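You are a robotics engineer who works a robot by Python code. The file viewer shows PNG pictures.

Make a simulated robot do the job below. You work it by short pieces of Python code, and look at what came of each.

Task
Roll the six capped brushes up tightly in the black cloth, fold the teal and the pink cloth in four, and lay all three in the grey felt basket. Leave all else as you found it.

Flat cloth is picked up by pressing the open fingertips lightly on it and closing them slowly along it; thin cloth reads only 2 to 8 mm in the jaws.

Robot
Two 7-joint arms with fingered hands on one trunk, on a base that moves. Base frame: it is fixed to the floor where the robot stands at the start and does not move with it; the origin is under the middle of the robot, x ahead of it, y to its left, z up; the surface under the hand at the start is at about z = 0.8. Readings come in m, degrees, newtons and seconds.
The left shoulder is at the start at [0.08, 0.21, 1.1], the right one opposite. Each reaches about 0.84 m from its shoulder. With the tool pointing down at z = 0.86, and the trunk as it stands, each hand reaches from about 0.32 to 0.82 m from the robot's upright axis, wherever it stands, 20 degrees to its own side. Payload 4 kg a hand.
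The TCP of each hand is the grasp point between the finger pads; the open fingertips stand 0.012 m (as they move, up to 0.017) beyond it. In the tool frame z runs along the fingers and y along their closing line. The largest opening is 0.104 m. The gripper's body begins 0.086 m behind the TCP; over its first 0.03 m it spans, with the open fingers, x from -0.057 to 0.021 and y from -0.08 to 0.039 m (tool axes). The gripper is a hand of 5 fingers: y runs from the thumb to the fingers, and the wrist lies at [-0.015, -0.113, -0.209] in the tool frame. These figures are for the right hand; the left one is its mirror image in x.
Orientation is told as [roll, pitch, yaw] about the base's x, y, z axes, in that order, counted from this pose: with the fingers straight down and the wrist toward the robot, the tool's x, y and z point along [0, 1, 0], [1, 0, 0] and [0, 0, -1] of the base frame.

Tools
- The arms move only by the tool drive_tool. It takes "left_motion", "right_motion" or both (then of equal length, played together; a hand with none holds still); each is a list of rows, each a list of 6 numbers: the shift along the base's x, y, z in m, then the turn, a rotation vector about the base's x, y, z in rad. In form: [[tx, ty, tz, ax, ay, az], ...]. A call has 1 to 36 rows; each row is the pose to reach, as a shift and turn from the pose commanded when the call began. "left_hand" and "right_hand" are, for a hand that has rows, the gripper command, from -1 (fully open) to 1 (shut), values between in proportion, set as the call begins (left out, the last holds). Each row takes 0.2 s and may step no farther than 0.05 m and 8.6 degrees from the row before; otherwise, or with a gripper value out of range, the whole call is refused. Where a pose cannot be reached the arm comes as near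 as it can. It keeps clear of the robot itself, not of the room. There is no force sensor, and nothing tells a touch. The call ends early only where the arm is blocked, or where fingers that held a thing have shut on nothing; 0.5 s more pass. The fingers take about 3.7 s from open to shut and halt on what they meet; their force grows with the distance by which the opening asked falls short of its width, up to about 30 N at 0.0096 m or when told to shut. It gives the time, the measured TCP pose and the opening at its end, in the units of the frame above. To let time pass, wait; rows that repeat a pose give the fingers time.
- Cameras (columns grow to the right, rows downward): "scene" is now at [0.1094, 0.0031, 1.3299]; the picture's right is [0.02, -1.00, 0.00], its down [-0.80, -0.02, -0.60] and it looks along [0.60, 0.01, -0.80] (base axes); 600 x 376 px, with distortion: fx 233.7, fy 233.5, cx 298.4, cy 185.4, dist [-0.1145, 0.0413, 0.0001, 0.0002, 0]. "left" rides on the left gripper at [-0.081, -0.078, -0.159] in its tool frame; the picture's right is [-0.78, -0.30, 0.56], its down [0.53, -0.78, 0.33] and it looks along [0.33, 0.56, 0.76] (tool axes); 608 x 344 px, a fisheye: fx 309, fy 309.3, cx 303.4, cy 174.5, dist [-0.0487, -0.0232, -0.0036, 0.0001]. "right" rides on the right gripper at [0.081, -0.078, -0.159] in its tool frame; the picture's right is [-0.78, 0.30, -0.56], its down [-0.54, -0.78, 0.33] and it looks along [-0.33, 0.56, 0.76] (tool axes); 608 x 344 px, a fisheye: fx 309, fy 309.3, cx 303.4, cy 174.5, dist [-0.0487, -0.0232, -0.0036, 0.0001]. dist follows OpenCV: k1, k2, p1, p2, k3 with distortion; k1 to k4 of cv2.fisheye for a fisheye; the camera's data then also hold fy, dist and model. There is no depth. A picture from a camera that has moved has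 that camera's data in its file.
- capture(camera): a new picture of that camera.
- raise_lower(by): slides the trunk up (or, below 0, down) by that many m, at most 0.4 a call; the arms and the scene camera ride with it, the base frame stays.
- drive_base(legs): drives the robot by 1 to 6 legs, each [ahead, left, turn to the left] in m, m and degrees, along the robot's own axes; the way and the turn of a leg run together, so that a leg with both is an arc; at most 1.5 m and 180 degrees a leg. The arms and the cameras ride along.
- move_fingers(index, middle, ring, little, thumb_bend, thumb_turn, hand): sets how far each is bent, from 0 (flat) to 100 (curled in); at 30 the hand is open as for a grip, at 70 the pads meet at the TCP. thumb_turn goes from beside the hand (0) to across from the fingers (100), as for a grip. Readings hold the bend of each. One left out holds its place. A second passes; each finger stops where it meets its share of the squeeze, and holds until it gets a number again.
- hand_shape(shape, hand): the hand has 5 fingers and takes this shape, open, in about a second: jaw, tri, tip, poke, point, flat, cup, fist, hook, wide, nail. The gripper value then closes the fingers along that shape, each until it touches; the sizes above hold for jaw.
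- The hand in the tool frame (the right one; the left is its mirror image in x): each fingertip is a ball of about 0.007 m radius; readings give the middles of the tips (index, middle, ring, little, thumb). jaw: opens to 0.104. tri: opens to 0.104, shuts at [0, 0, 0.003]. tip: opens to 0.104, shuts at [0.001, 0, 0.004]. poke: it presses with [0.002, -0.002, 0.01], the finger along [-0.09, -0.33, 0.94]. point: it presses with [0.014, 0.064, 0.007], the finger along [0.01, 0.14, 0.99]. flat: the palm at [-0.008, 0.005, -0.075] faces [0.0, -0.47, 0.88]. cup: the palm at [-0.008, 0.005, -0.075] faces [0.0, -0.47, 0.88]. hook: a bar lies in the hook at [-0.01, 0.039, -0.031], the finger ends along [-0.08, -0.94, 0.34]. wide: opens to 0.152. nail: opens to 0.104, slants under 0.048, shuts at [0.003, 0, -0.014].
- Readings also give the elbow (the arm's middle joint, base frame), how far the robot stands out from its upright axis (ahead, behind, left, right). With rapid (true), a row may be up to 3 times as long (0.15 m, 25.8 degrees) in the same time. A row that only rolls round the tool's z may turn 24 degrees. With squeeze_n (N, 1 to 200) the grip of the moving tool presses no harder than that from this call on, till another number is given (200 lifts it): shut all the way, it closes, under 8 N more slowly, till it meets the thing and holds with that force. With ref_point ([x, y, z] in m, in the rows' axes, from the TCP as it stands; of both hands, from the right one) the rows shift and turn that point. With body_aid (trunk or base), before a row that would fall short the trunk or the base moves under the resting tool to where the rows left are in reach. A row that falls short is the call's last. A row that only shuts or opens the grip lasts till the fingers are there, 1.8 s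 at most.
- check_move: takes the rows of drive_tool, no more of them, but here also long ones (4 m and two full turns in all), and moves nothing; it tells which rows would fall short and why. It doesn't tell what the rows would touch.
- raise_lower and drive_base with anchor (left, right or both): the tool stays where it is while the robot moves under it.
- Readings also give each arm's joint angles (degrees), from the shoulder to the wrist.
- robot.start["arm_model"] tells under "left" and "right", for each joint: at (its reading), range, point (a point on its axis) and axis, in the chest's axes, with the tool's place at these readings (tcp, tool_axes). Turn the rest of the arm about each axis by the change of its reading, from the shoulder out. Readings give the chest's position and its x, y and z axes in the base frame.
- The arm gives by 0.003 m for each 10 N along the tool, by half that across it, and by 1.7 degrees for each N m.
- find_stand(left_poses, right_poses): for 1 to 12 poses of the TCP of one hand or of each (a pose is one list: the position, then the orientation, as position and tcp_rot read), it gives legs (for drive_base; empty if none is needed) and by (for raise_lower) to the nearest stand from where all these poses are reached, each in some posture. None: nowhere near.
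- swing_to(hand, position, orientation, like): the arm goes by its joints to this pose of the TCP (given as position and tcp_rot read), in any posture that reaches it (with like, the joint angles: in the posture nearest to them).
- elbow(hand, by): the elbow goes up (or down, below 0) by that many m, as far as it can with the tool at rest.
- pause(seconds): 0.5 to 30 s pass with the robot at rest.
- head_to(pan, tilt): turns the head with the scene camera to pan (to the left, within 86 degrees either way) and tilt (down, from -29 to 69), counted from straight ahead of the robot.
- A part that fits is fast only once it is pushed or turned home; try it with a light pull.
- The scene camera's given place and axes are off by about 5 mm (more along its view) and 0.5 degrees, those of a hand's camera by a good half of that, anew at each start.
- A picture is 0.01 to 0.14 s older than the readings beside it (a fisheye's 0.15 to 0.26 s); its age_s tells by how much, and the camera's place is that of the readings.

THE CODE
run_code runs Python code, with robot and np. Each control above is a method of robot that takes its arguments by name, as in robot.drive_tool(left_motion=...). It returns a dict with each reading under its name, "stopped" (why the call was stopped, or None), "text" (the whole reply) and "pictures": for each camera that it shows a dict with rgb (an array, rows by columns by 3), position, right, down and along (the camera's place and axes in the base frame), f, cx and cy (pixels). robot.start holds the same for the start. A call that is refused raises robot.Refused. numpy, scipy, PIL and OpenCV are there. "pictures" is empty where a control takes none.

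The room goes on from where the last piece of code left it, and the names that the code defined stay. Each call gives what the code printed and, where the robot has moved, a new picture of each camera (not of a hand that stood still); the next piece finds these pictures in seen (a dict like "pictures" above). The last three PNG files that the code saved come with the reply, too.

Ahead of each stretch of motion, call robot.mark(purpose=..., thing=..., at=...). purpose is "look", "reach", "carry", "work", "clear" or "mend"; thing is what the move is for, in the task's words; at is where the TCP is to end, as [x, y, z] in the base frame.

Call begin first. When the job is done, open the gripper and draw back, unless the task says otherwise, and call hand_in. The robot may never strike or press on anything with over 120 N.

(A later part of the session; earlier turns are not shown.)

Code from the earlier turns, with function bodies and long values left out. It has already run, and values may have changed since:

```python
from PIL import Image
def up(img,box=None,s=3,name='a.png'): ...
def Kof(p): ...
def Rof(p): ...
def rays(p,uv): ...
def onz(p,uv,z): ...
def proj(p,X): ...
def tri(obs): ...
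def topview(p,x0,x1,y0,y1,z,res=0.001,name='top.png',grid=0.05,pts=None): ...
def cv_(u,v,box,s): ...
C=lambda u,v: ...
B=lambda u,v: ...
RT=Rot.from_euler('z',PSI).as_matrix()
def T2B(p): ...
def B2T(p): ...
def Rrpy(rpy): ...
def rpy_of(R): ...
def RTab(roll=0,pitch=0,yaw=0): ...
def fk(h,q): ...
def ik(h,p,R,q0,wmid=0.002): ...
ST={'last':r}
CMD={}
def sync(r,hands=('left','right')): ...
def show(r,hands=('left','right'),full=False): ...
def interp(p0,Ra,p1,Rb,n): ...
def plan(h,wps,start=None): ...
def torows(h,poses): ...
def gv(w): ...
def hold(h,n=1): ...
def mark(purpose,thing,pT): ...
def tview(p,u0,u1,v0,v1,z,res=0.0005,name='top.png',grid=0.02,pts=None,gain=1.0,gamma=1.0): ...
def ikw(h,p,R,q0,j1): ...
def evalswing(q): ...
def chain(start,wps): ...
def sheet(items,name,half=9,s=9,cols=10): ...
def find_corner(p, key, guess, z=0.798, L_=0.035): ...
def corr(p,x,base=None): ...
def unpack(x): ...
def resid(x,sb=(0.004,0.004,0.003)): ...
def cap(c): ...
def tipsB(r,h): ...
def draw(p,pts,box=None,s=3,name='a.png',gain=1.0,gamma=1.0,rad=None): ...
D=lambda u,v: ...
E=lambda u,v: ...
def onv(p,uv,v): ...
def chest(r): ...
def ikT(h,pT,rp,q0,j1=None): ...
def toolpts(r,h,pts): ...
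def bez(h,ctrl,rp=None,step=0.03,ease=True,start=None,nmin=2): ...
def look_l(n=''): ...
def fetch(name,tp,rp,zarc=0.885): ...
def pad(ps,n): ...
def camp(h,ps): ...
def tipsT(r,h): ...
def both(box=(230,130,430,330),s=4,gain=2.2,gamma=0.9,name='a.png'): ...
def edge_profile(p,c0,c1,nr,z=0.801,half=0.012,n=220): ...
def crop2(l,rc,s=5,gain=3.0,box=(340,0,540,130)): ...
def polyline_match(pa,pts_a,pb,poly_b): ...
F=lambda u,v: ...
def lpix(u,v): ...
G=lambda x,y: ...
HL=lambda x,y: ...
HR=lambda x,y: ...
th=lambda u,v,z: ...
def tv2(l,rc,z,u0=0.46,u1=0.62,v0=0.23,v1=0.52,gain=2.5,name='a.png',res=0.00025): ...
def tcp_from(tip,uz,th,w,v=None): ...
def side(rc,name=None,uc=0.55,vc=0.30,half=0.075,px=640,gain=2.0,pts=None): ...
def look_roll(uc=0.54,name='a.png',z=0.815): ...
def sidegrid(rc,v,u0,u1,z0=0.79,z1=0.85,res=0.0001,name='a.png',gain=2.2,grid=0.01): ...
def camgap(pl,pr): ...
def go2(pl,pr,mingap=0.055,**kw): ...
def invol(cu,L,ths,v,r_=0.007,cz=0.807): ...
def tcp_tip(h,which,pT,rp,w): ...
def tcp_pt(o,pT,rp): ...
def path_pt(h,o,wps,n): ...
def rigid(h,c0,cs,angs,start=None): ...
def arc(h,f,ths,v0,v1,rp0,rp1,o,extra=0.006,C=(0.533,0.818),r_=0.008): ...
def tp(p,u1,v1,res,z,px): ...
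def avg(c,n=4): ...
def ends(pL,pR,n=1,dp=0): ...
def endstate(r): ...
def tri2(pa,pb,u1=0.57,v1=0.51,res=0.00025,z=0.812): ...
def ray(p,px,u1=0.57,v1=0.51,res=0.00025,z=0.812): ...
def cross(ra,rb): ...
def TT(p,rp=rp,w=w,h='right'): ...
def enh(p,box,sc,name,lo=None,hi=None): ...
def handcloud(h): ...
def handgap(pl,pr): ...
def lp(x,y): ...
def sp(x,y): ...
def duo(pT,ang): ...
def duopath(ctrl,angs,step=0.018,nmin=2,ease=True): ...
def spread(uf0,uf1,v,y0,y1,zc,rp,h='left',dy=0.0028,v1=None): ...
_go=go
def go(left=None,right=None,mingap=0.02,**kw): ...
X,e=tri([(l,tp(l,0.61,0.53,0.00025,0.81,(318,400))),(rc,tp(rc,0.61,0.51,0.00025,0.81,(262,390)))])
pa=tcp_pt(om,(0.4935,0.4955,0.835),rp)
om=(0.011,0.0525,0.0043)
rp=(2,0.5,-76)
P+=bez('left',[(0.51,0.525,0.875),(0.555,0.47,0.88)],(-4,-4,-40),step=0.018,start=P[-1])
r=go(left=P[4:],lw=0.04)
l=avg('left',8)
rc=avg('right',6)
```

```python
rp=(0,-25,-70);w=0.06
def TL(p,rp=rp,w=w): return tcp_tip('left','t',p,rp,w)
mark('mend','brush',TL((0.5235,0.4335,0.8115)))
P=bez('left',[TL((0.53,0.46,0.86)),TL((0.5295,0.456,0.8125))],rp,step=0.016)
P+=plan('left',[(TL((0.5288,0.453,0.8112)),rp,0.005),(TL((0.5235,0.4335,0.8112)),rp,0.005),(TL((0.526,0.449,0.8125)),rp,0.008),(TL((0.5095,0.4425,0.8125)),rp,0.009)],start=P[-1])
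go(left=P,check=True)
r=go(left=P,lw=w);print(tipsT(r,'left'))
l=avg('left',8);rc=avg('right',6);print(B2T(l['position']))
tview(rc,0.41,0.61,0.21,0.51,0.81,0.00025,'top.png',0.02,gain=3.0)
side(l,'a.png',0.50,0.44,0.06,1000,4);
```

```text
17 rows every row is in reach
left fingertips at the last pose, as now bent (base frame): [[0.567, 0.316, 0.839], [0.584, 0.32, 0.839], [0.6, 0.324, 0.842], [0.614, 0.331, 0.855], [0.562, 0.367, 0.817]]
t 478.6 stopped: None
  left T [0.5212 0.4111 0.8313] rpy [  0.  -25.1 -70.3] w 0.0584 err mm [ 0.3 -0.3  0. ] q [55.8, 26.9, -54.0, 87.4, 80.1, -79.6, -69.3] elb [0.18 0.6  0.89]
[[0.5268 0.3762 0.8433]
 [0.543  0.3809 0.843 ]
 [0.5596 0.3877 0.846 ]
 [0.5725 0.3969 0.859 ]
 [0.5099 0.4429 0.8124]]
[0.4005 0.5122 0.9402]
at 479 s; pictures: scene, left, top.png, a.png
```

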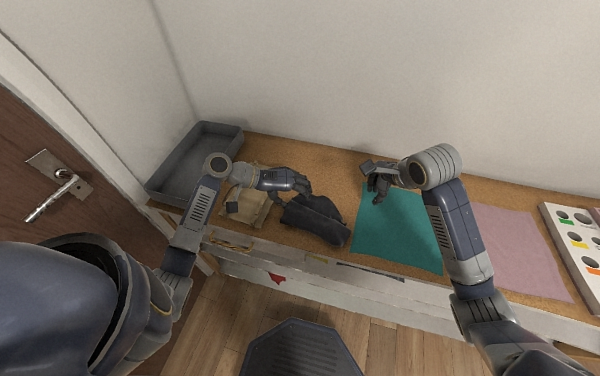

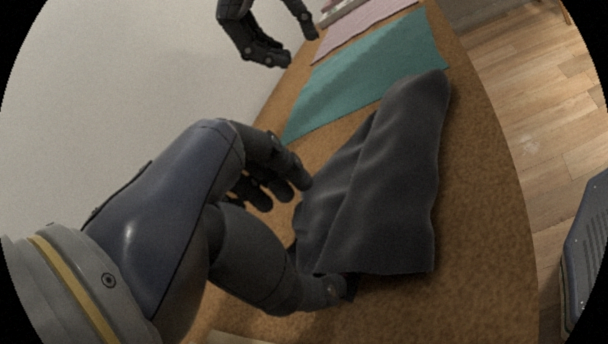

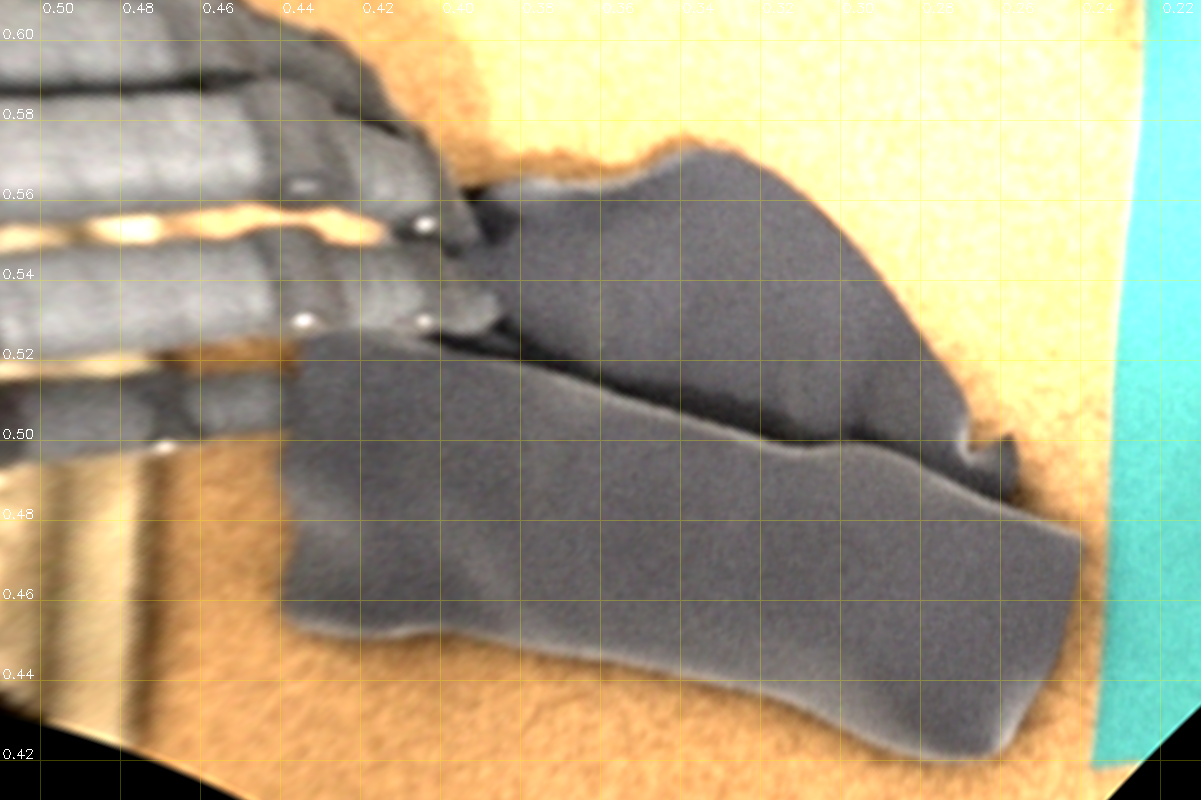

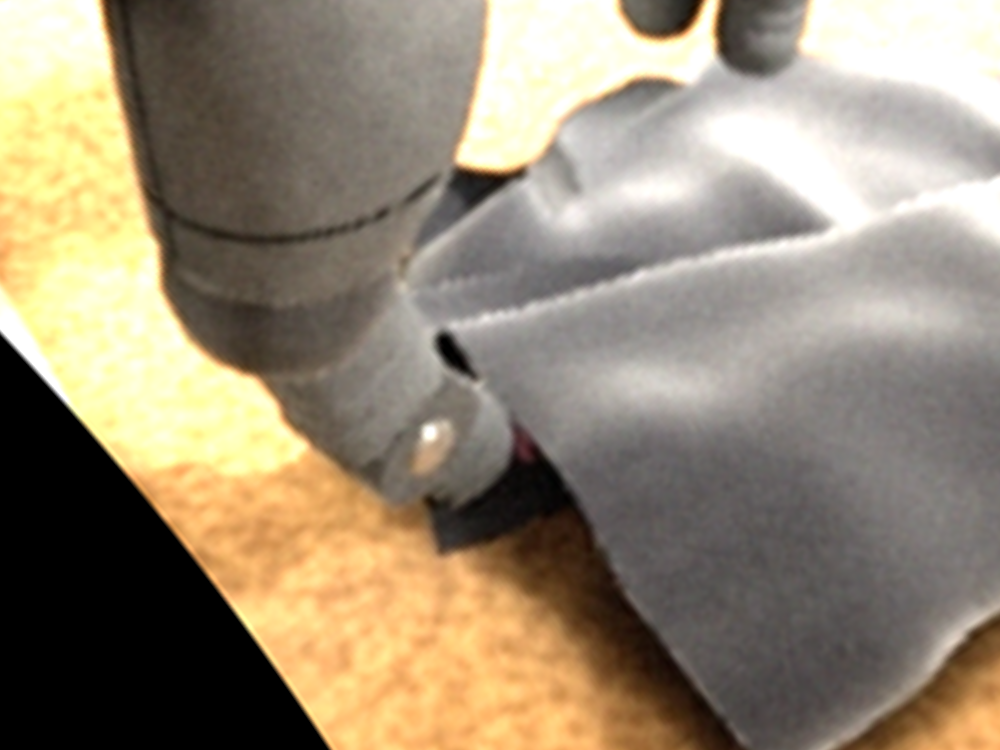

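```python
mark('work','black cloth roll',TL((0.47,0.451,0.8062)))
P=plan('left',[(TL((0.509,0.442,0.8058)),rp,0.004),(TL((0.47,0.451,0.8058)),rp,0.007)])
r=go(left=P);print(tipsT(r,'left'))
l=avg('left',8);rc=avg('right',6);print(B2T(l['position']))
tview(rc,0.41,0.61,0.21,0.51,0.81,0.00025,'top.png',0.02,gain=3.0)
side(l,'a.png',0.48,0.44,0.07,1000,4);
```

```text
t 480.7 stopped: None
  left T [0.482  0.419  0.8268] rpy [  0.3 -25.  -70.6] w 0.0595 err mm [ 0.7 -0.8  2.2] q [64.4, 18.8, -54.9, 94.4, 75.7, -86.3, -71.4] elb [0.15 0.57 0.87]
[[0.4874 0.3841 0.8387]
 [0.5037 0.3888 0.8384]
 [0.5203 0.3955 0.8416]
 [0.5331 0.4046 0.8547]
 [0.4728 0.4483 0.8086]]
[0.3612 0.5199 0.9353]
at 481 s; pictures: scene, left, top.png, a.png
```

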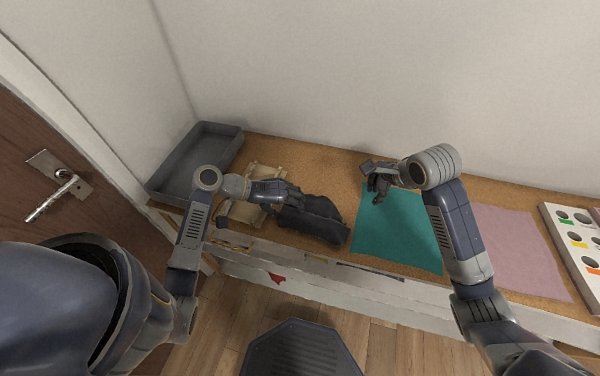

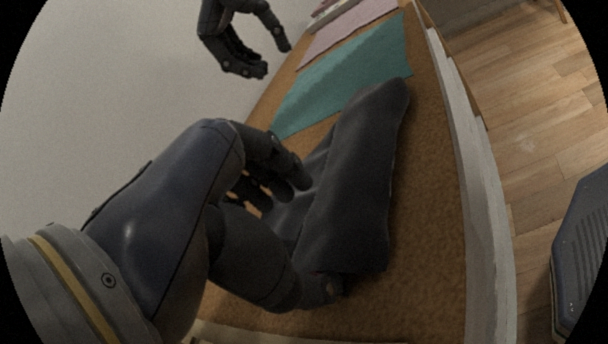

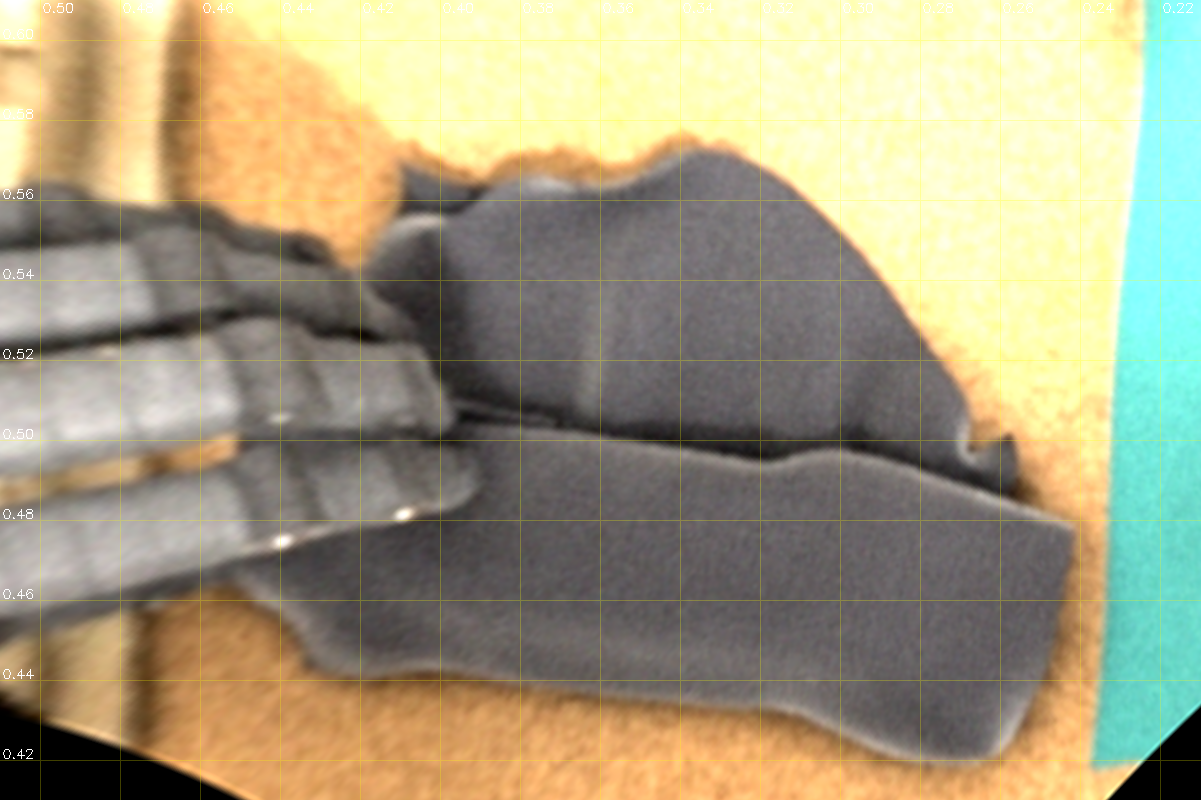

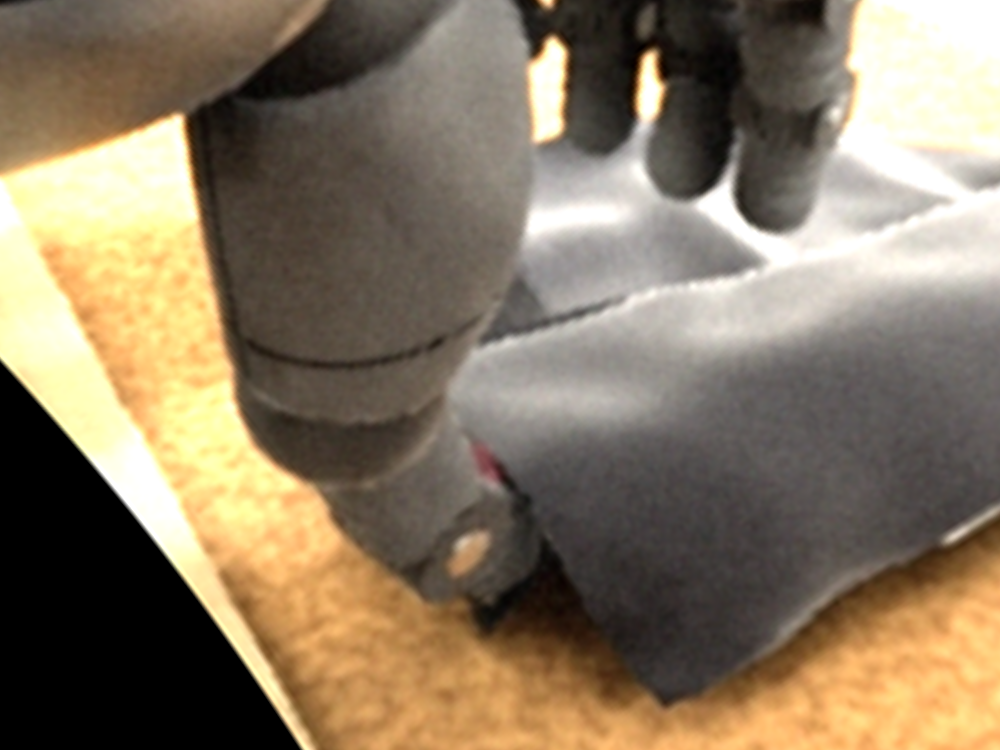

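```python
rpL=(-6,1,-20);rpR=(6,6,27)
mark('reach','black cloth tail',(0.563,0.402,0.8105))
pl=plan('left',[(TL((0.473,0.455,0.826)),rp,0.008)])
pl+=bez('left',[(0.50,0.43,0.875),(0.563,0.41,0.875),(0.563,0.403,0.845)],rpL,step=0.016,start=pl[-1])
pr=bez('right',[(0.53,0.25,0.885),(0.514,0.271,0.872),(0.514,0.271,0.848)],rpR,step=0.012,nmin=len(pl))
print(handgap(pl,pr).round(3))
r=go2(pl,pr,lw=0.028,rw=0.022)
print(tipsT(r,'left'));print(tipsT(r,'right'))
l=avg('left',8);rc=avg('right',8);print(B2T(l['position']),B2T(rc['position']))
tview(rc,0.41,0.61,0.21,0.51,0.81,0.00025,'top.png',0.02,gain=3.0)
tview(l,0.41,0.61,0.21,0.51,0.81,0.00025,'a.png',0.02,gain=3.0);
```

```text
[0.165 0.161 0.155 0.145 0.131 0.111 0.088 0.068 0.059 0.049 0.037 0.033]
cam gap 0.079 12 12 every row is in reach
t 483.6 stopped: None
  left T [0.563  0.4028 0.8452] rpy [ -5.9   0.6 -20.1] w 0.0254 err mm [ 0.  -0.2  0.2] q [39.1, 35.1, -57.1, 98.7, 32.6, -78.6, 9.4] elb [0.24 0.61 0.91]
  right T [0.5152 0.2698 0.8483] rpy [ 5.6  6.  26.8] w 0.0213 err mm [ 1.2 -1.2  0.3] q [18.4, 35.5, -53.8, 99.6, 26.1, -87.2, 20.7] elb [0.28 0.   0.91]
[[0.5804 0.3896 0.842 ]
 [0.5865 0.4057 0.8401]
 [0.5928 0.4213 0.8413]
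 [0.6005 0.435  0.8529]
 [0.5422 0.4099 0.8425]]
[[0.5281 0.2833 0.8435]
 [0.5357 0.2691 0.8408]
 [0.542  0.2536 0.8425]
 [0.5545 0.2413 0.8537]
 [0.4986 0.2612 0.8473]]
[0.4708 0.369  1.0096] [0.4313 0.3031 1.0176]
at 484 s; pictures: scene, right, left, top.png, a.png
```

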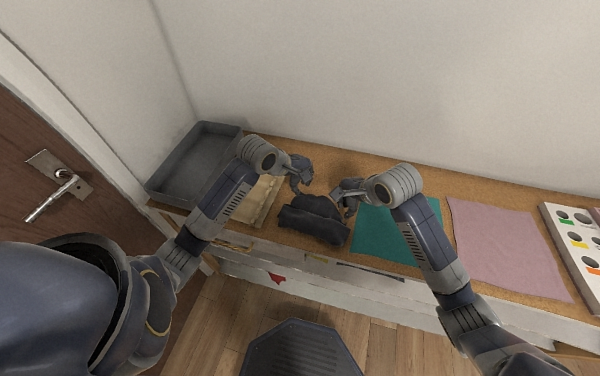

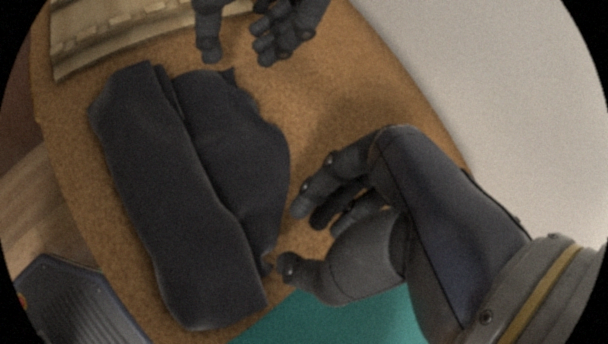

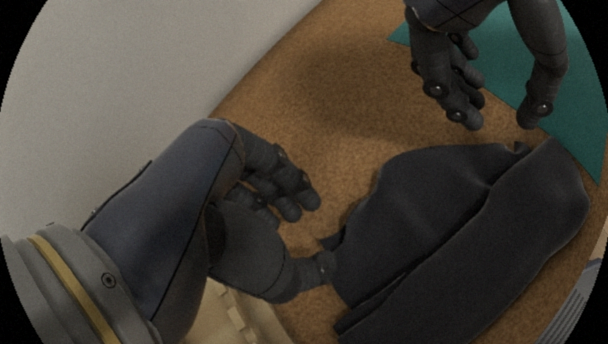

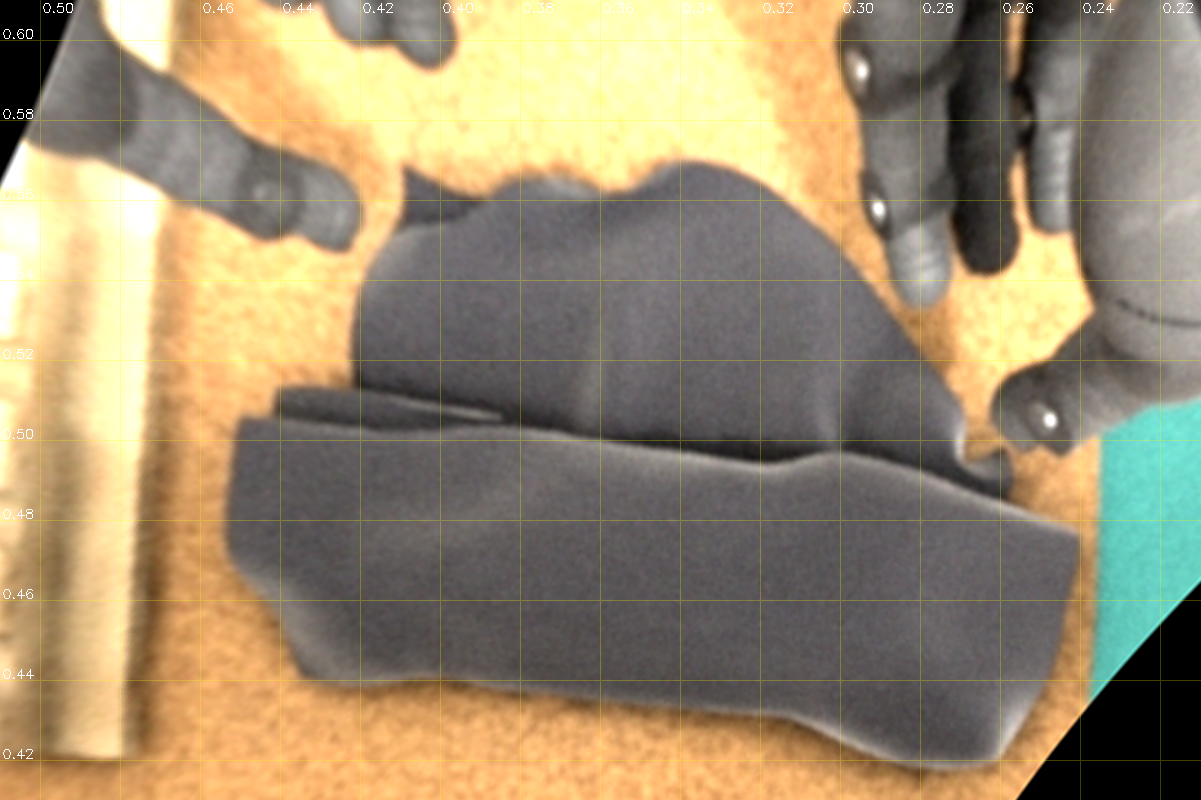

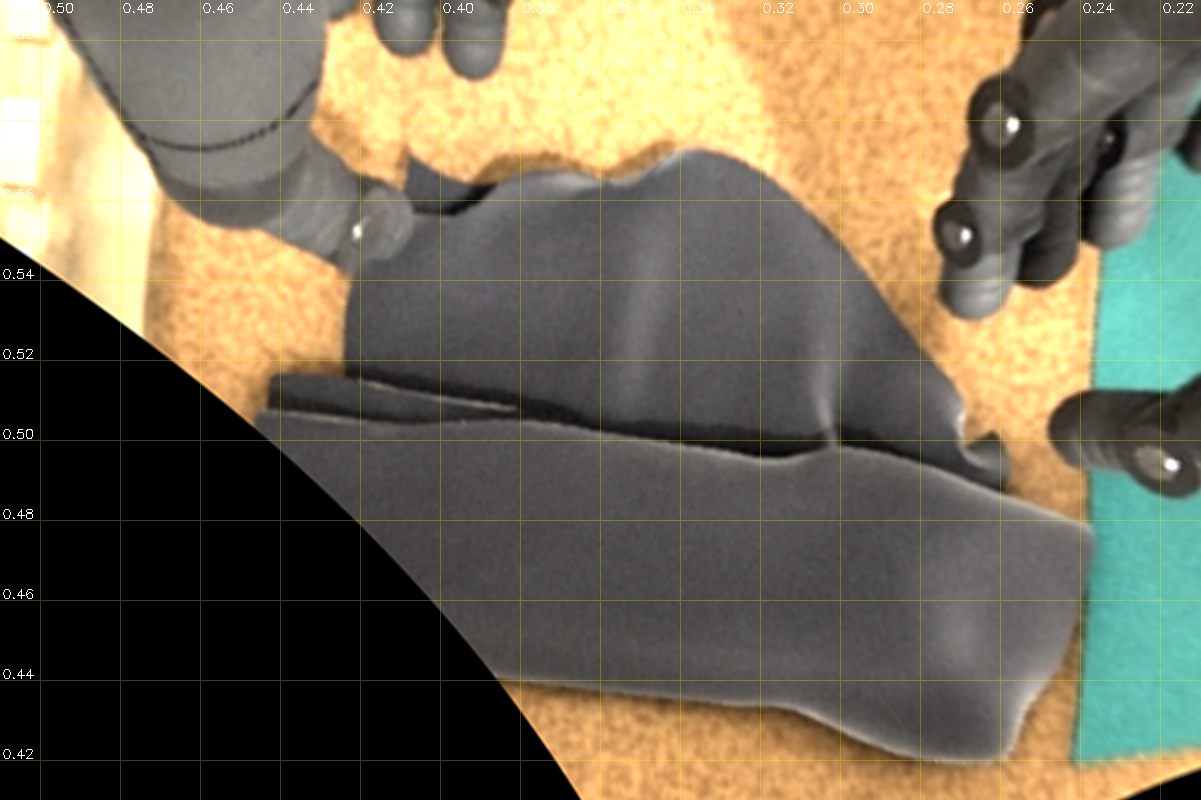

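```python
rpL=(-4,-1,-20);rpR=(4,0.5,27)
pl=plan('left',[((0.561,0.399,0.82),rpL,0.013),((0.561,0.399,0.8103),rpL,0.005)])
pr=plan('right',[((0.5135,0.274,0.821),rpR,0.014),((0.5125,0.274,0.8108),rpR,0.0055)])
r=go2(pl,pr);print(tipsT(r,'left'));print(tipsT(r,'right'))
pr=plan('right',[((0.5225,0.279,0.8108),rpR,0.0028)]);pr=pad(pr,7)
r=go2(hold('left',7),pr,lw=0,rw=0,squeeze_n=16)
mark('work','black cloth tail',(0.535,0.402,0.845))
pl=bez('left',[(0.555,0.40,0.835),(0.535,0.404,0.848)],None,step=0.01,nmin=5)
pr=bez('right',[(0.523,0.277,0.83),(0.515,0.273,0.843)],None,step=0.01,nmin=len(pl))
r=go2(pl,pr)
l=avg('left',8);rc=avg('right',8)
Image.fromarray(np.hstack([draw(l,None,(250,60,608,344),2,None,3.0,0.9),draw(rc,None,(40,60,398,344),2,None,3.0,0.9)])).save('a.png')
tview(rc,0.41,0.61,0.21,0.51,0.82,0.00025,'top.png',0.02,gain=3.0);
```

```text
cam gap 0.076 4 4 every row is in reach
t 484.9 stopped: None
  left T [0.5608 0.399  0.8115] rpy [ -4.1  -1.  -20.1] w 0.0255 err mm [-0.2 -0.   1.2] q [40.9, 29.2, -60.0, 97.6, 26.8, -72.7, 6.7] elb [0.22 0.59 0.89]
  right T [0.5135 0.2731 0.8125] rpy [ 3.6  0.3 26.7] w 0.0216 err mm [ 1.  -0.9  1.7] q [22.7, 25.9, -58.4, 100.8, 16.6, -76.9, 17.1] elb [0.23 0.01 0.89]
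[[0.5783 0.3858 0.8087]
 [0.5845 0.402  0.8074]
 [0.5906 0.4175 0.8091]
 [0.5979 0.431  0.8212]
 [0.54   0.4061 0.8081]]
[[0.5268 0.2866 0.8093]
 [0.5355 0.272  0.8075]
 [0.5407 0.2569 0.8093]
 [0.552  0.2445 0.8216]
 [0.4971 0.2645 0.8097]]
cam gap 0.067 7 7 every row is in reach
t 486.8 stopped: None
  left T [0.5604 0.3974 0.8129] rpy [ -4.2  -1.1 -20.1] w 0.0 err mm [-0.6 -1.6  2.6] q [40.8, 29.3, -60.0, 97.7, 26.9, -72.7, 6.8] elb [0.22 0.59 0.89]
  right T [0.5226 0.2778 0.8117] rpy [ 3.7  0.5 26.7] w 0.0 err mm [ 0.1 -1.2  0.9] q [20.6, 28.1, -57.5, 98.2, 17.8, -76.2, 18.1] elb [0.25 0.01 0.89]
cam gap 0.066 7 7 every row is in reach
t 488.7 stopped: None
  left T [0.5348 0.4037 0.8483] rpy [ -4.1  -1.  -20. ] w 0.0 err mm [-0.2 -0.3  0.3] q [43.0, 29.0, -59.1, 106.5, 27.4, -80.9, 8.1] elb [0.21 0.59 0.89]
  right T [0.5159 0.2722 0.8435] rpy [ 3.6  0.5 26.7] w 0.0 err mm [ 0.9 -0.8  0.5] q [20.3, 30.4, -55.8, 103.0, 19.5, -82.4, 19.0] elb [0.26 0.   0.9 ]
at 489 s; pictures: scene, right, left, a.png, top.png
```

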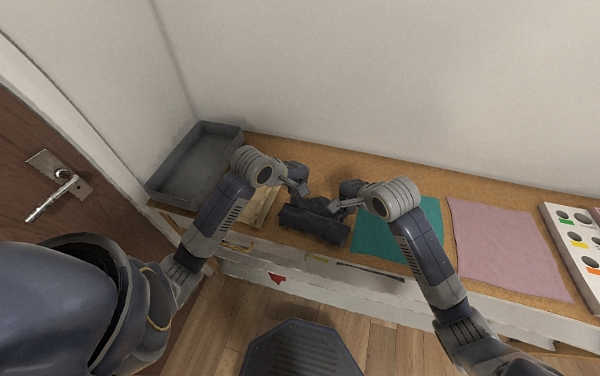

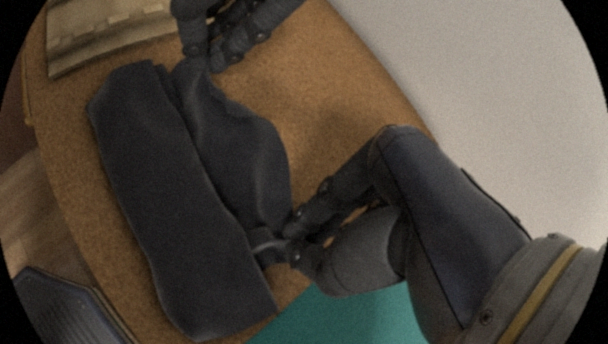

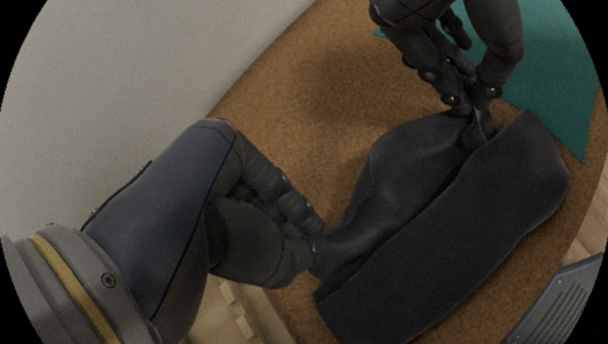

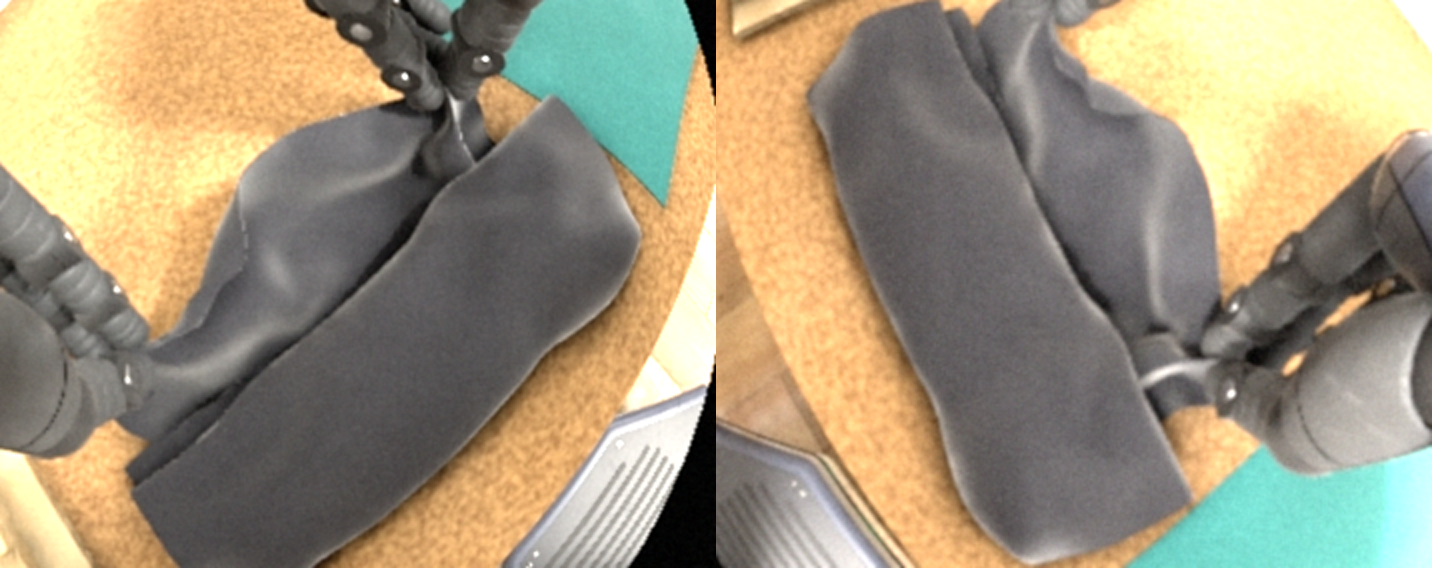

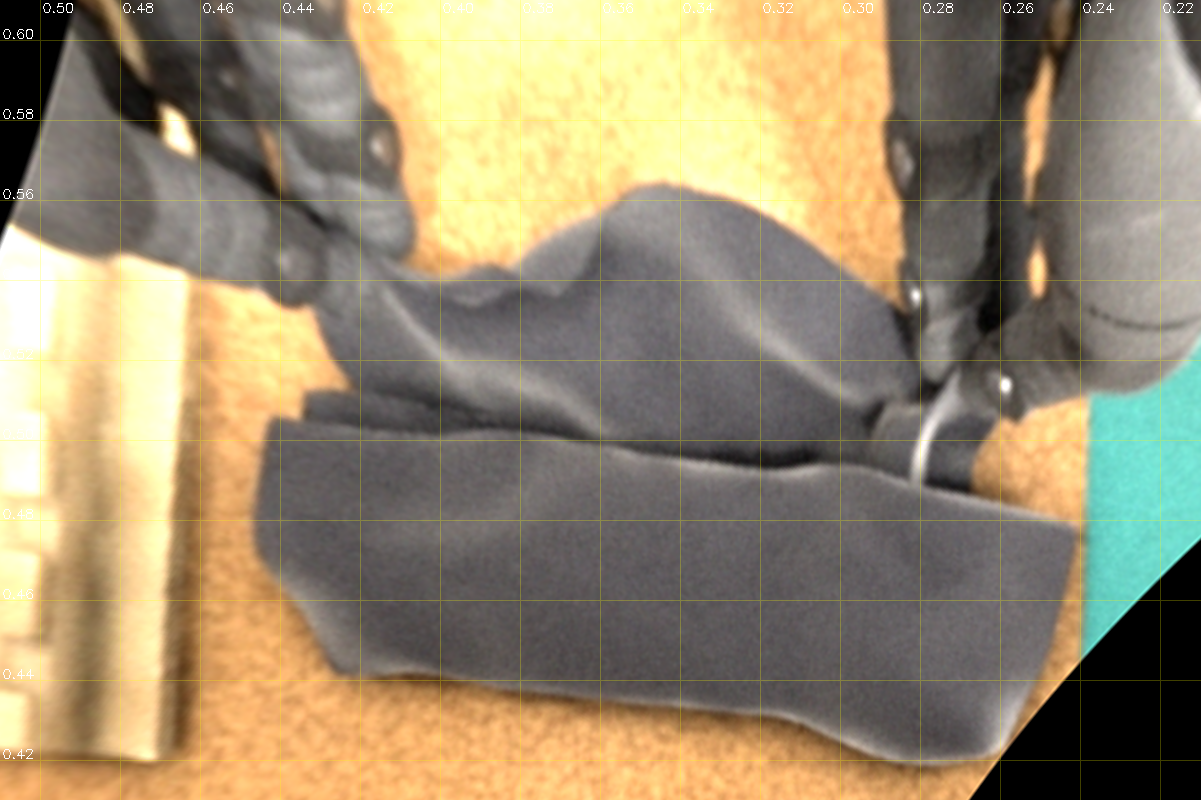

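```python
mark('work','black cloth tail',(0.51,0.413,0.876))
pl=bez('left',[(0.527,0.409,0.868),(0.51,0.413,0.877)],None,step=0.008,nmin=5)
pr=bez('right',[(0.51,0.268,0.862),(0.497,0.264,0.872)],None,step=0.008,nmin=len(pl))
r=go2(pl,pr)
l=avg('left',8);rc=avg('right',8);s1=avg('scene',6)
Image.fromarray(np.hstack([draw(l,None,(250,60,608,344),2,None,3.0,0.9),draw(rc,None,(40,60,398,344),2,None,3.0,0.9)])).save('a.png')
tview(rc,0.40,0.60,0.21,0.51,0.815,0.00025,'top.png',0.02,gain=3.0)
draw(s1,None,(255,175,375,260),10,'b.png',2.6,1.0);
```

```text
cam gap 0.070 7 7 every row is in reach
t 490.5 stopped: None
  left T [0.5094 0.4124 0.8767] rpy [ -4.2  -1.1 -20. ] w 0.0 err mm [-0.6 -0.6 -0.3] q [46.1, 29.3, -59.0, 113.9, 29.3, -87.4, 9.1] elb [0.21 0.6  0.89]
  right T [0.4976 0.2626 0.8723] rpy [ 3.7  0.5 26.7] w 0.0 err mm [ 0.6 -1.4  0.3] q [21.8, 31.7, -55.8, 109.4, 21.2, -88.6, 20.6] elb [ 0.26 -0.    0.9 ]
at 491 s; pictures: scene, right, left, a.png, top.png, b.png
```

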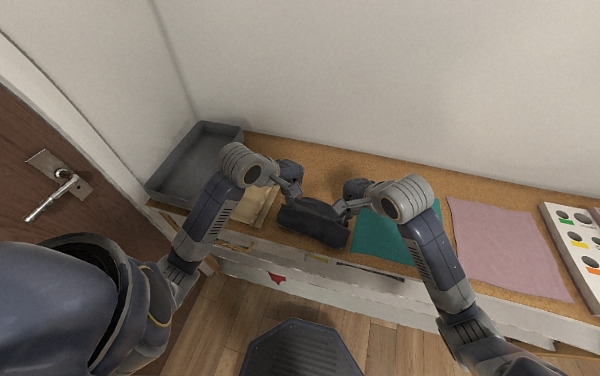

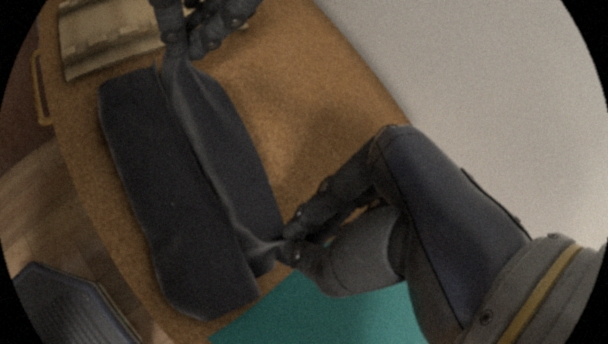

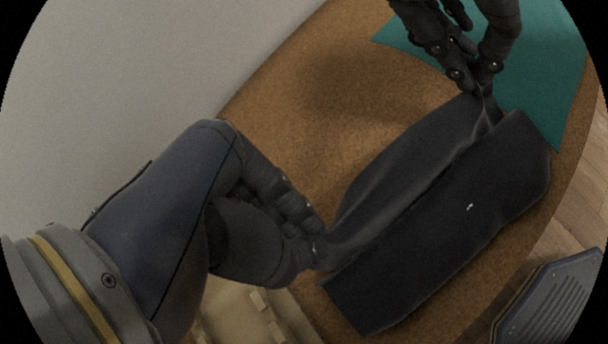

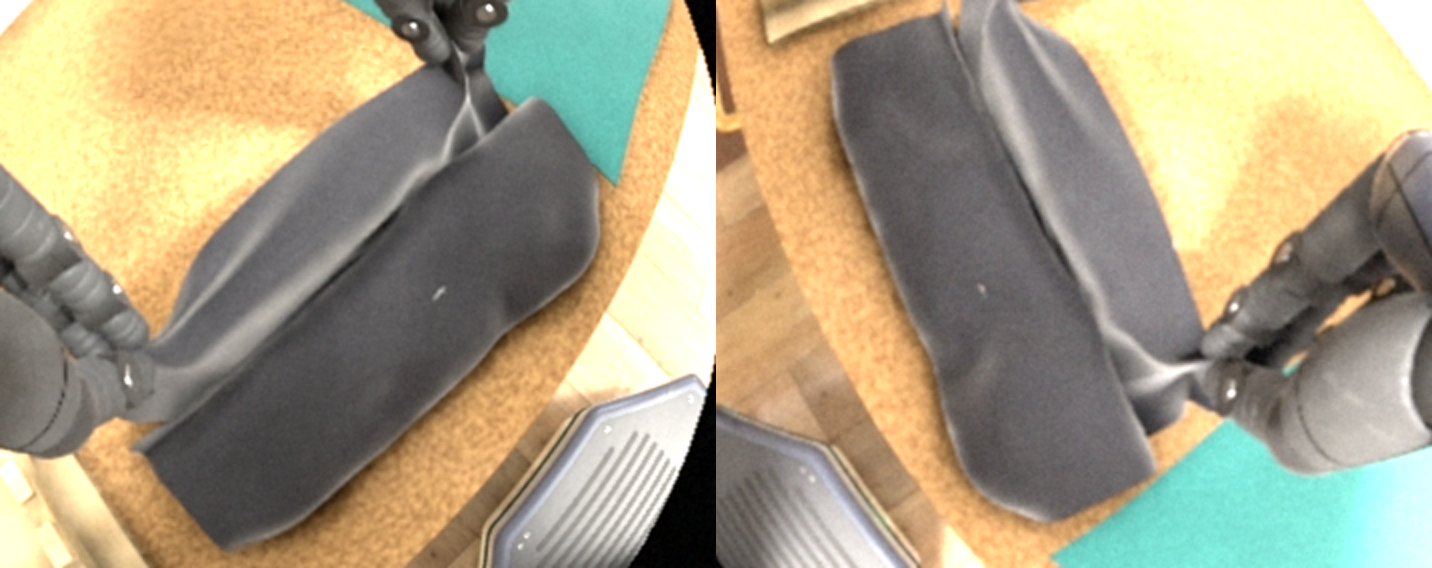

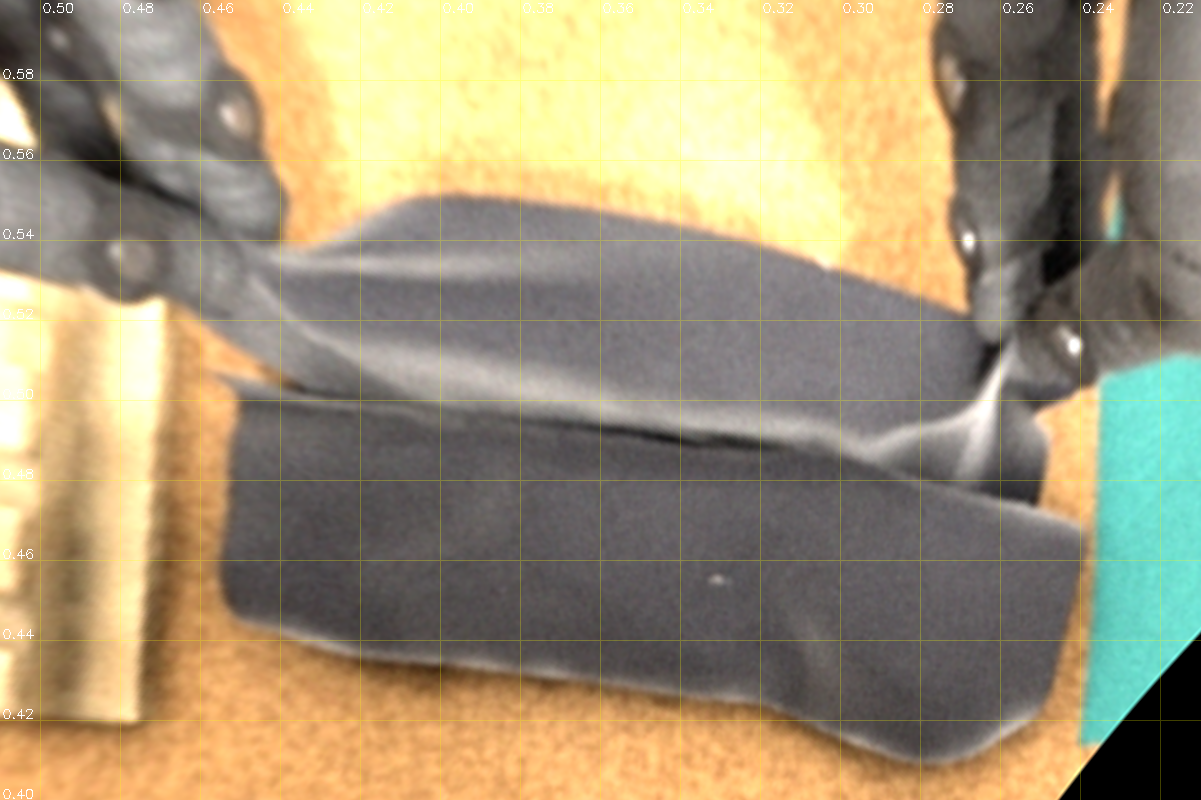

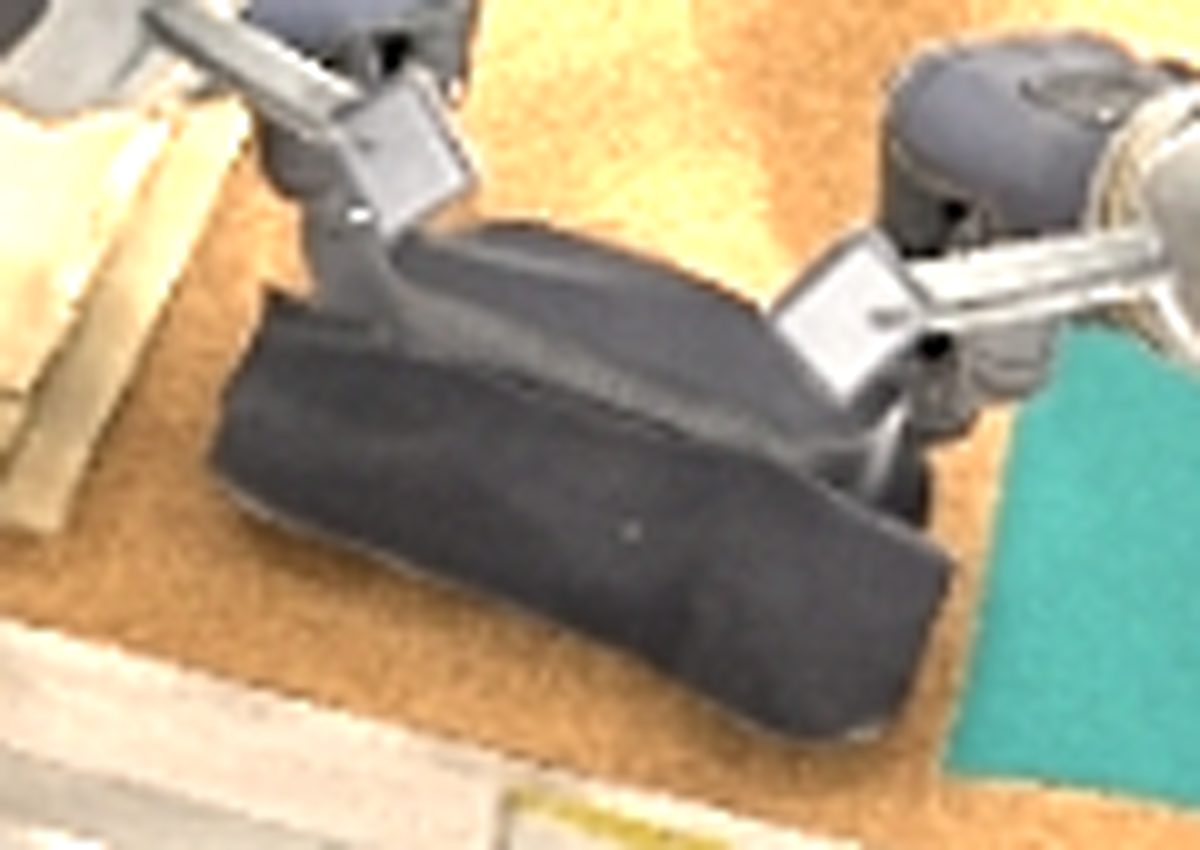

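```python
rpL=(-10,-30,-24);rpR=(10,-30,27)
mark('work','black cloth tail',(0.445,0.418,0.852))
pl=bez('left',[(0.495,0.415,0.89),(0.465,0.418,0.882),(0.452,0.418,0.862)],rpL,step=0.01,nmin=8)
pr=bez('right',[(0.48,0.263,0.885),(0.45,0.263,0.877),(0.437,0.263,0.858)],rpR,step=0.01,nmin=len(pl))
print(handgap(pl,pr).round(3))
q=ST['last']['left_joint angles']
for p,R in pl[1::2]:
    q,e,ea,pts=ikT('left',B2T(p),rpy_of(RT.T@R),q);print(q.round(0),pts[3].round(2))
r=go2(pl,pr)
l=avg('left',8);rc=avg('right',8);s1=avg('scene',6)
Image.fromarray(np.hstack([draw(l,None,(250,60,608,344),2,None,3.0,0.9),draw(rc,None,(40,60,398,344),2,None,3.0,0.9)])).save('a.png')
draw(s1,None,(255,175,375,260),10,'b.png',2.6,1.0);
```

```text
[0.046 0.058 0.074 0.084 0.09  0.096 0.098 0.099 0.1  ]
[ 64.  46. -85. 118.  40. -71.  23.] [0.2  0.69 0.95]
[  76.   60. -103.  123.   38.  -49.   35.] [0.17 0.75 1.01]
[  80.   73. -121.  125.   12.  -27.   63.] [0.15 0.78 1.08]
[  85.   72. -130.  124.  -22.  -19.   90.] [0.13 0.78 1.08]
cam gap 0.093 9 9 every row is in reach
t 493.6 stopped: None
  left T [0.4513 0.4176 0.8621] rpy [ -9.8 -30.  -24.2] w 0.0 err mm [-0.7 -0.4  0.1] q [73.3, -25.4, -40.4, 123.3, 47.4, -79.5, -62.0] elb [0.07 0.36 0.9 ]
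  right T [0.4376 0.2619 0.8579] rpy [  9.6 -30.1  27. ] w 0.0 err mm [ 0.6 -1.1 -0.1] q [24.7, -25.6, -32.2, 124.1, 29.8, -46.8, -37.6] elb [-0.01  0.12  0.9 ]
at 494 s; pictures: scene, right, left, a.png, b.png
```

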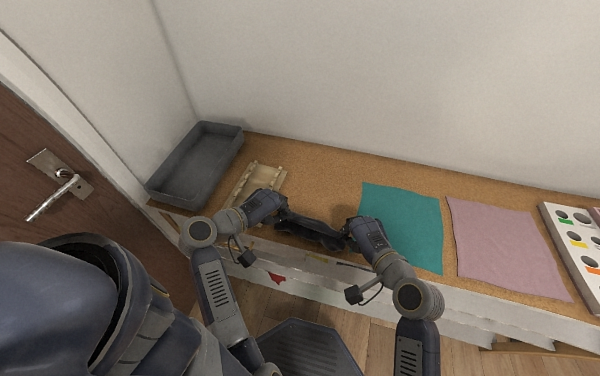

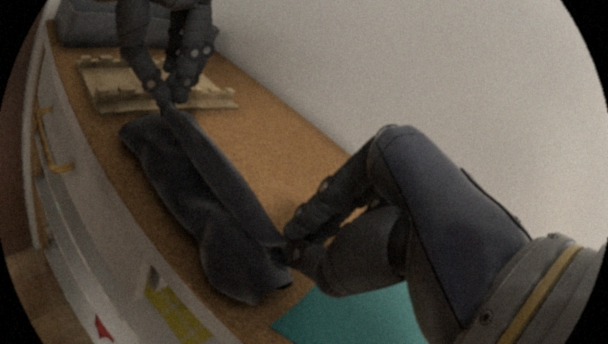

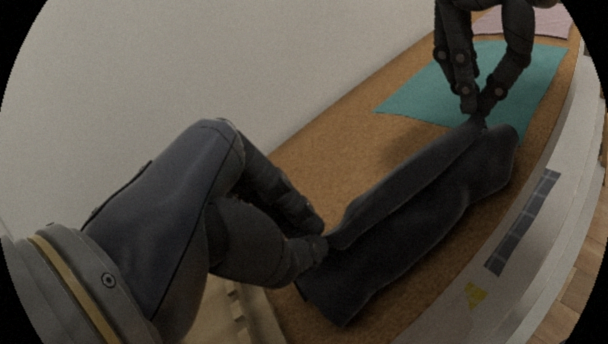

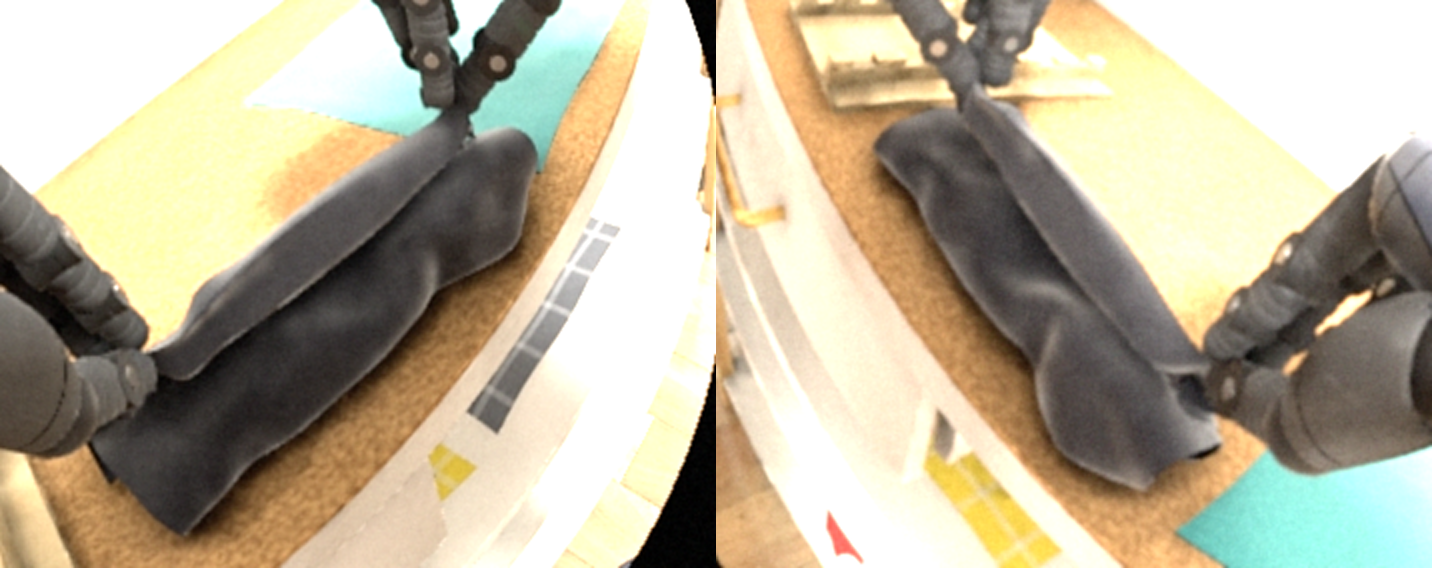

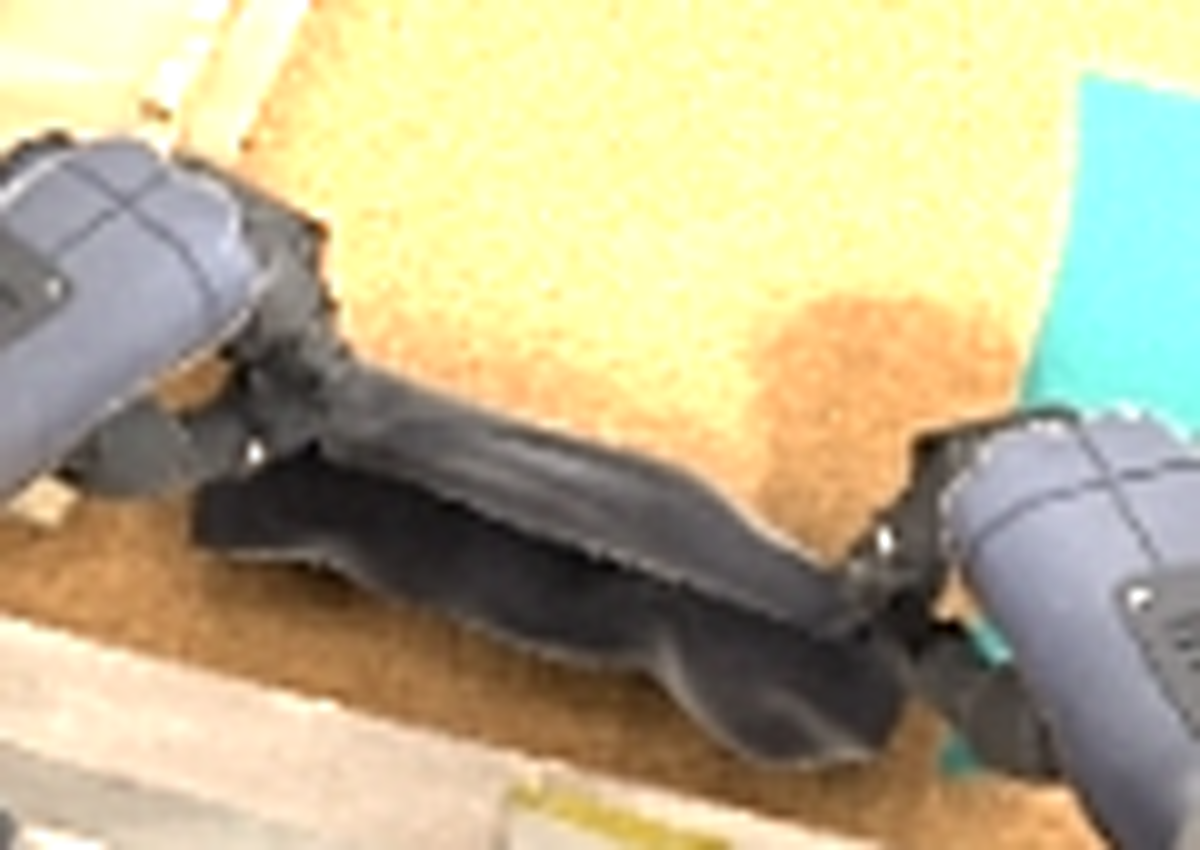

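```python
from PIL import Image
for c in ['scene','left','right']:
    p=avg(c,3)
    Image.fromarray(np.clip(p['rgb'],0,255).astype(np.uint8)).resize((p['rgb'].shape[1]*2,p['rgb'].shape[0]*2)).save(c+'.png')
```

```text
at 494 s; pictures: scene.png, left.png, right.png
```

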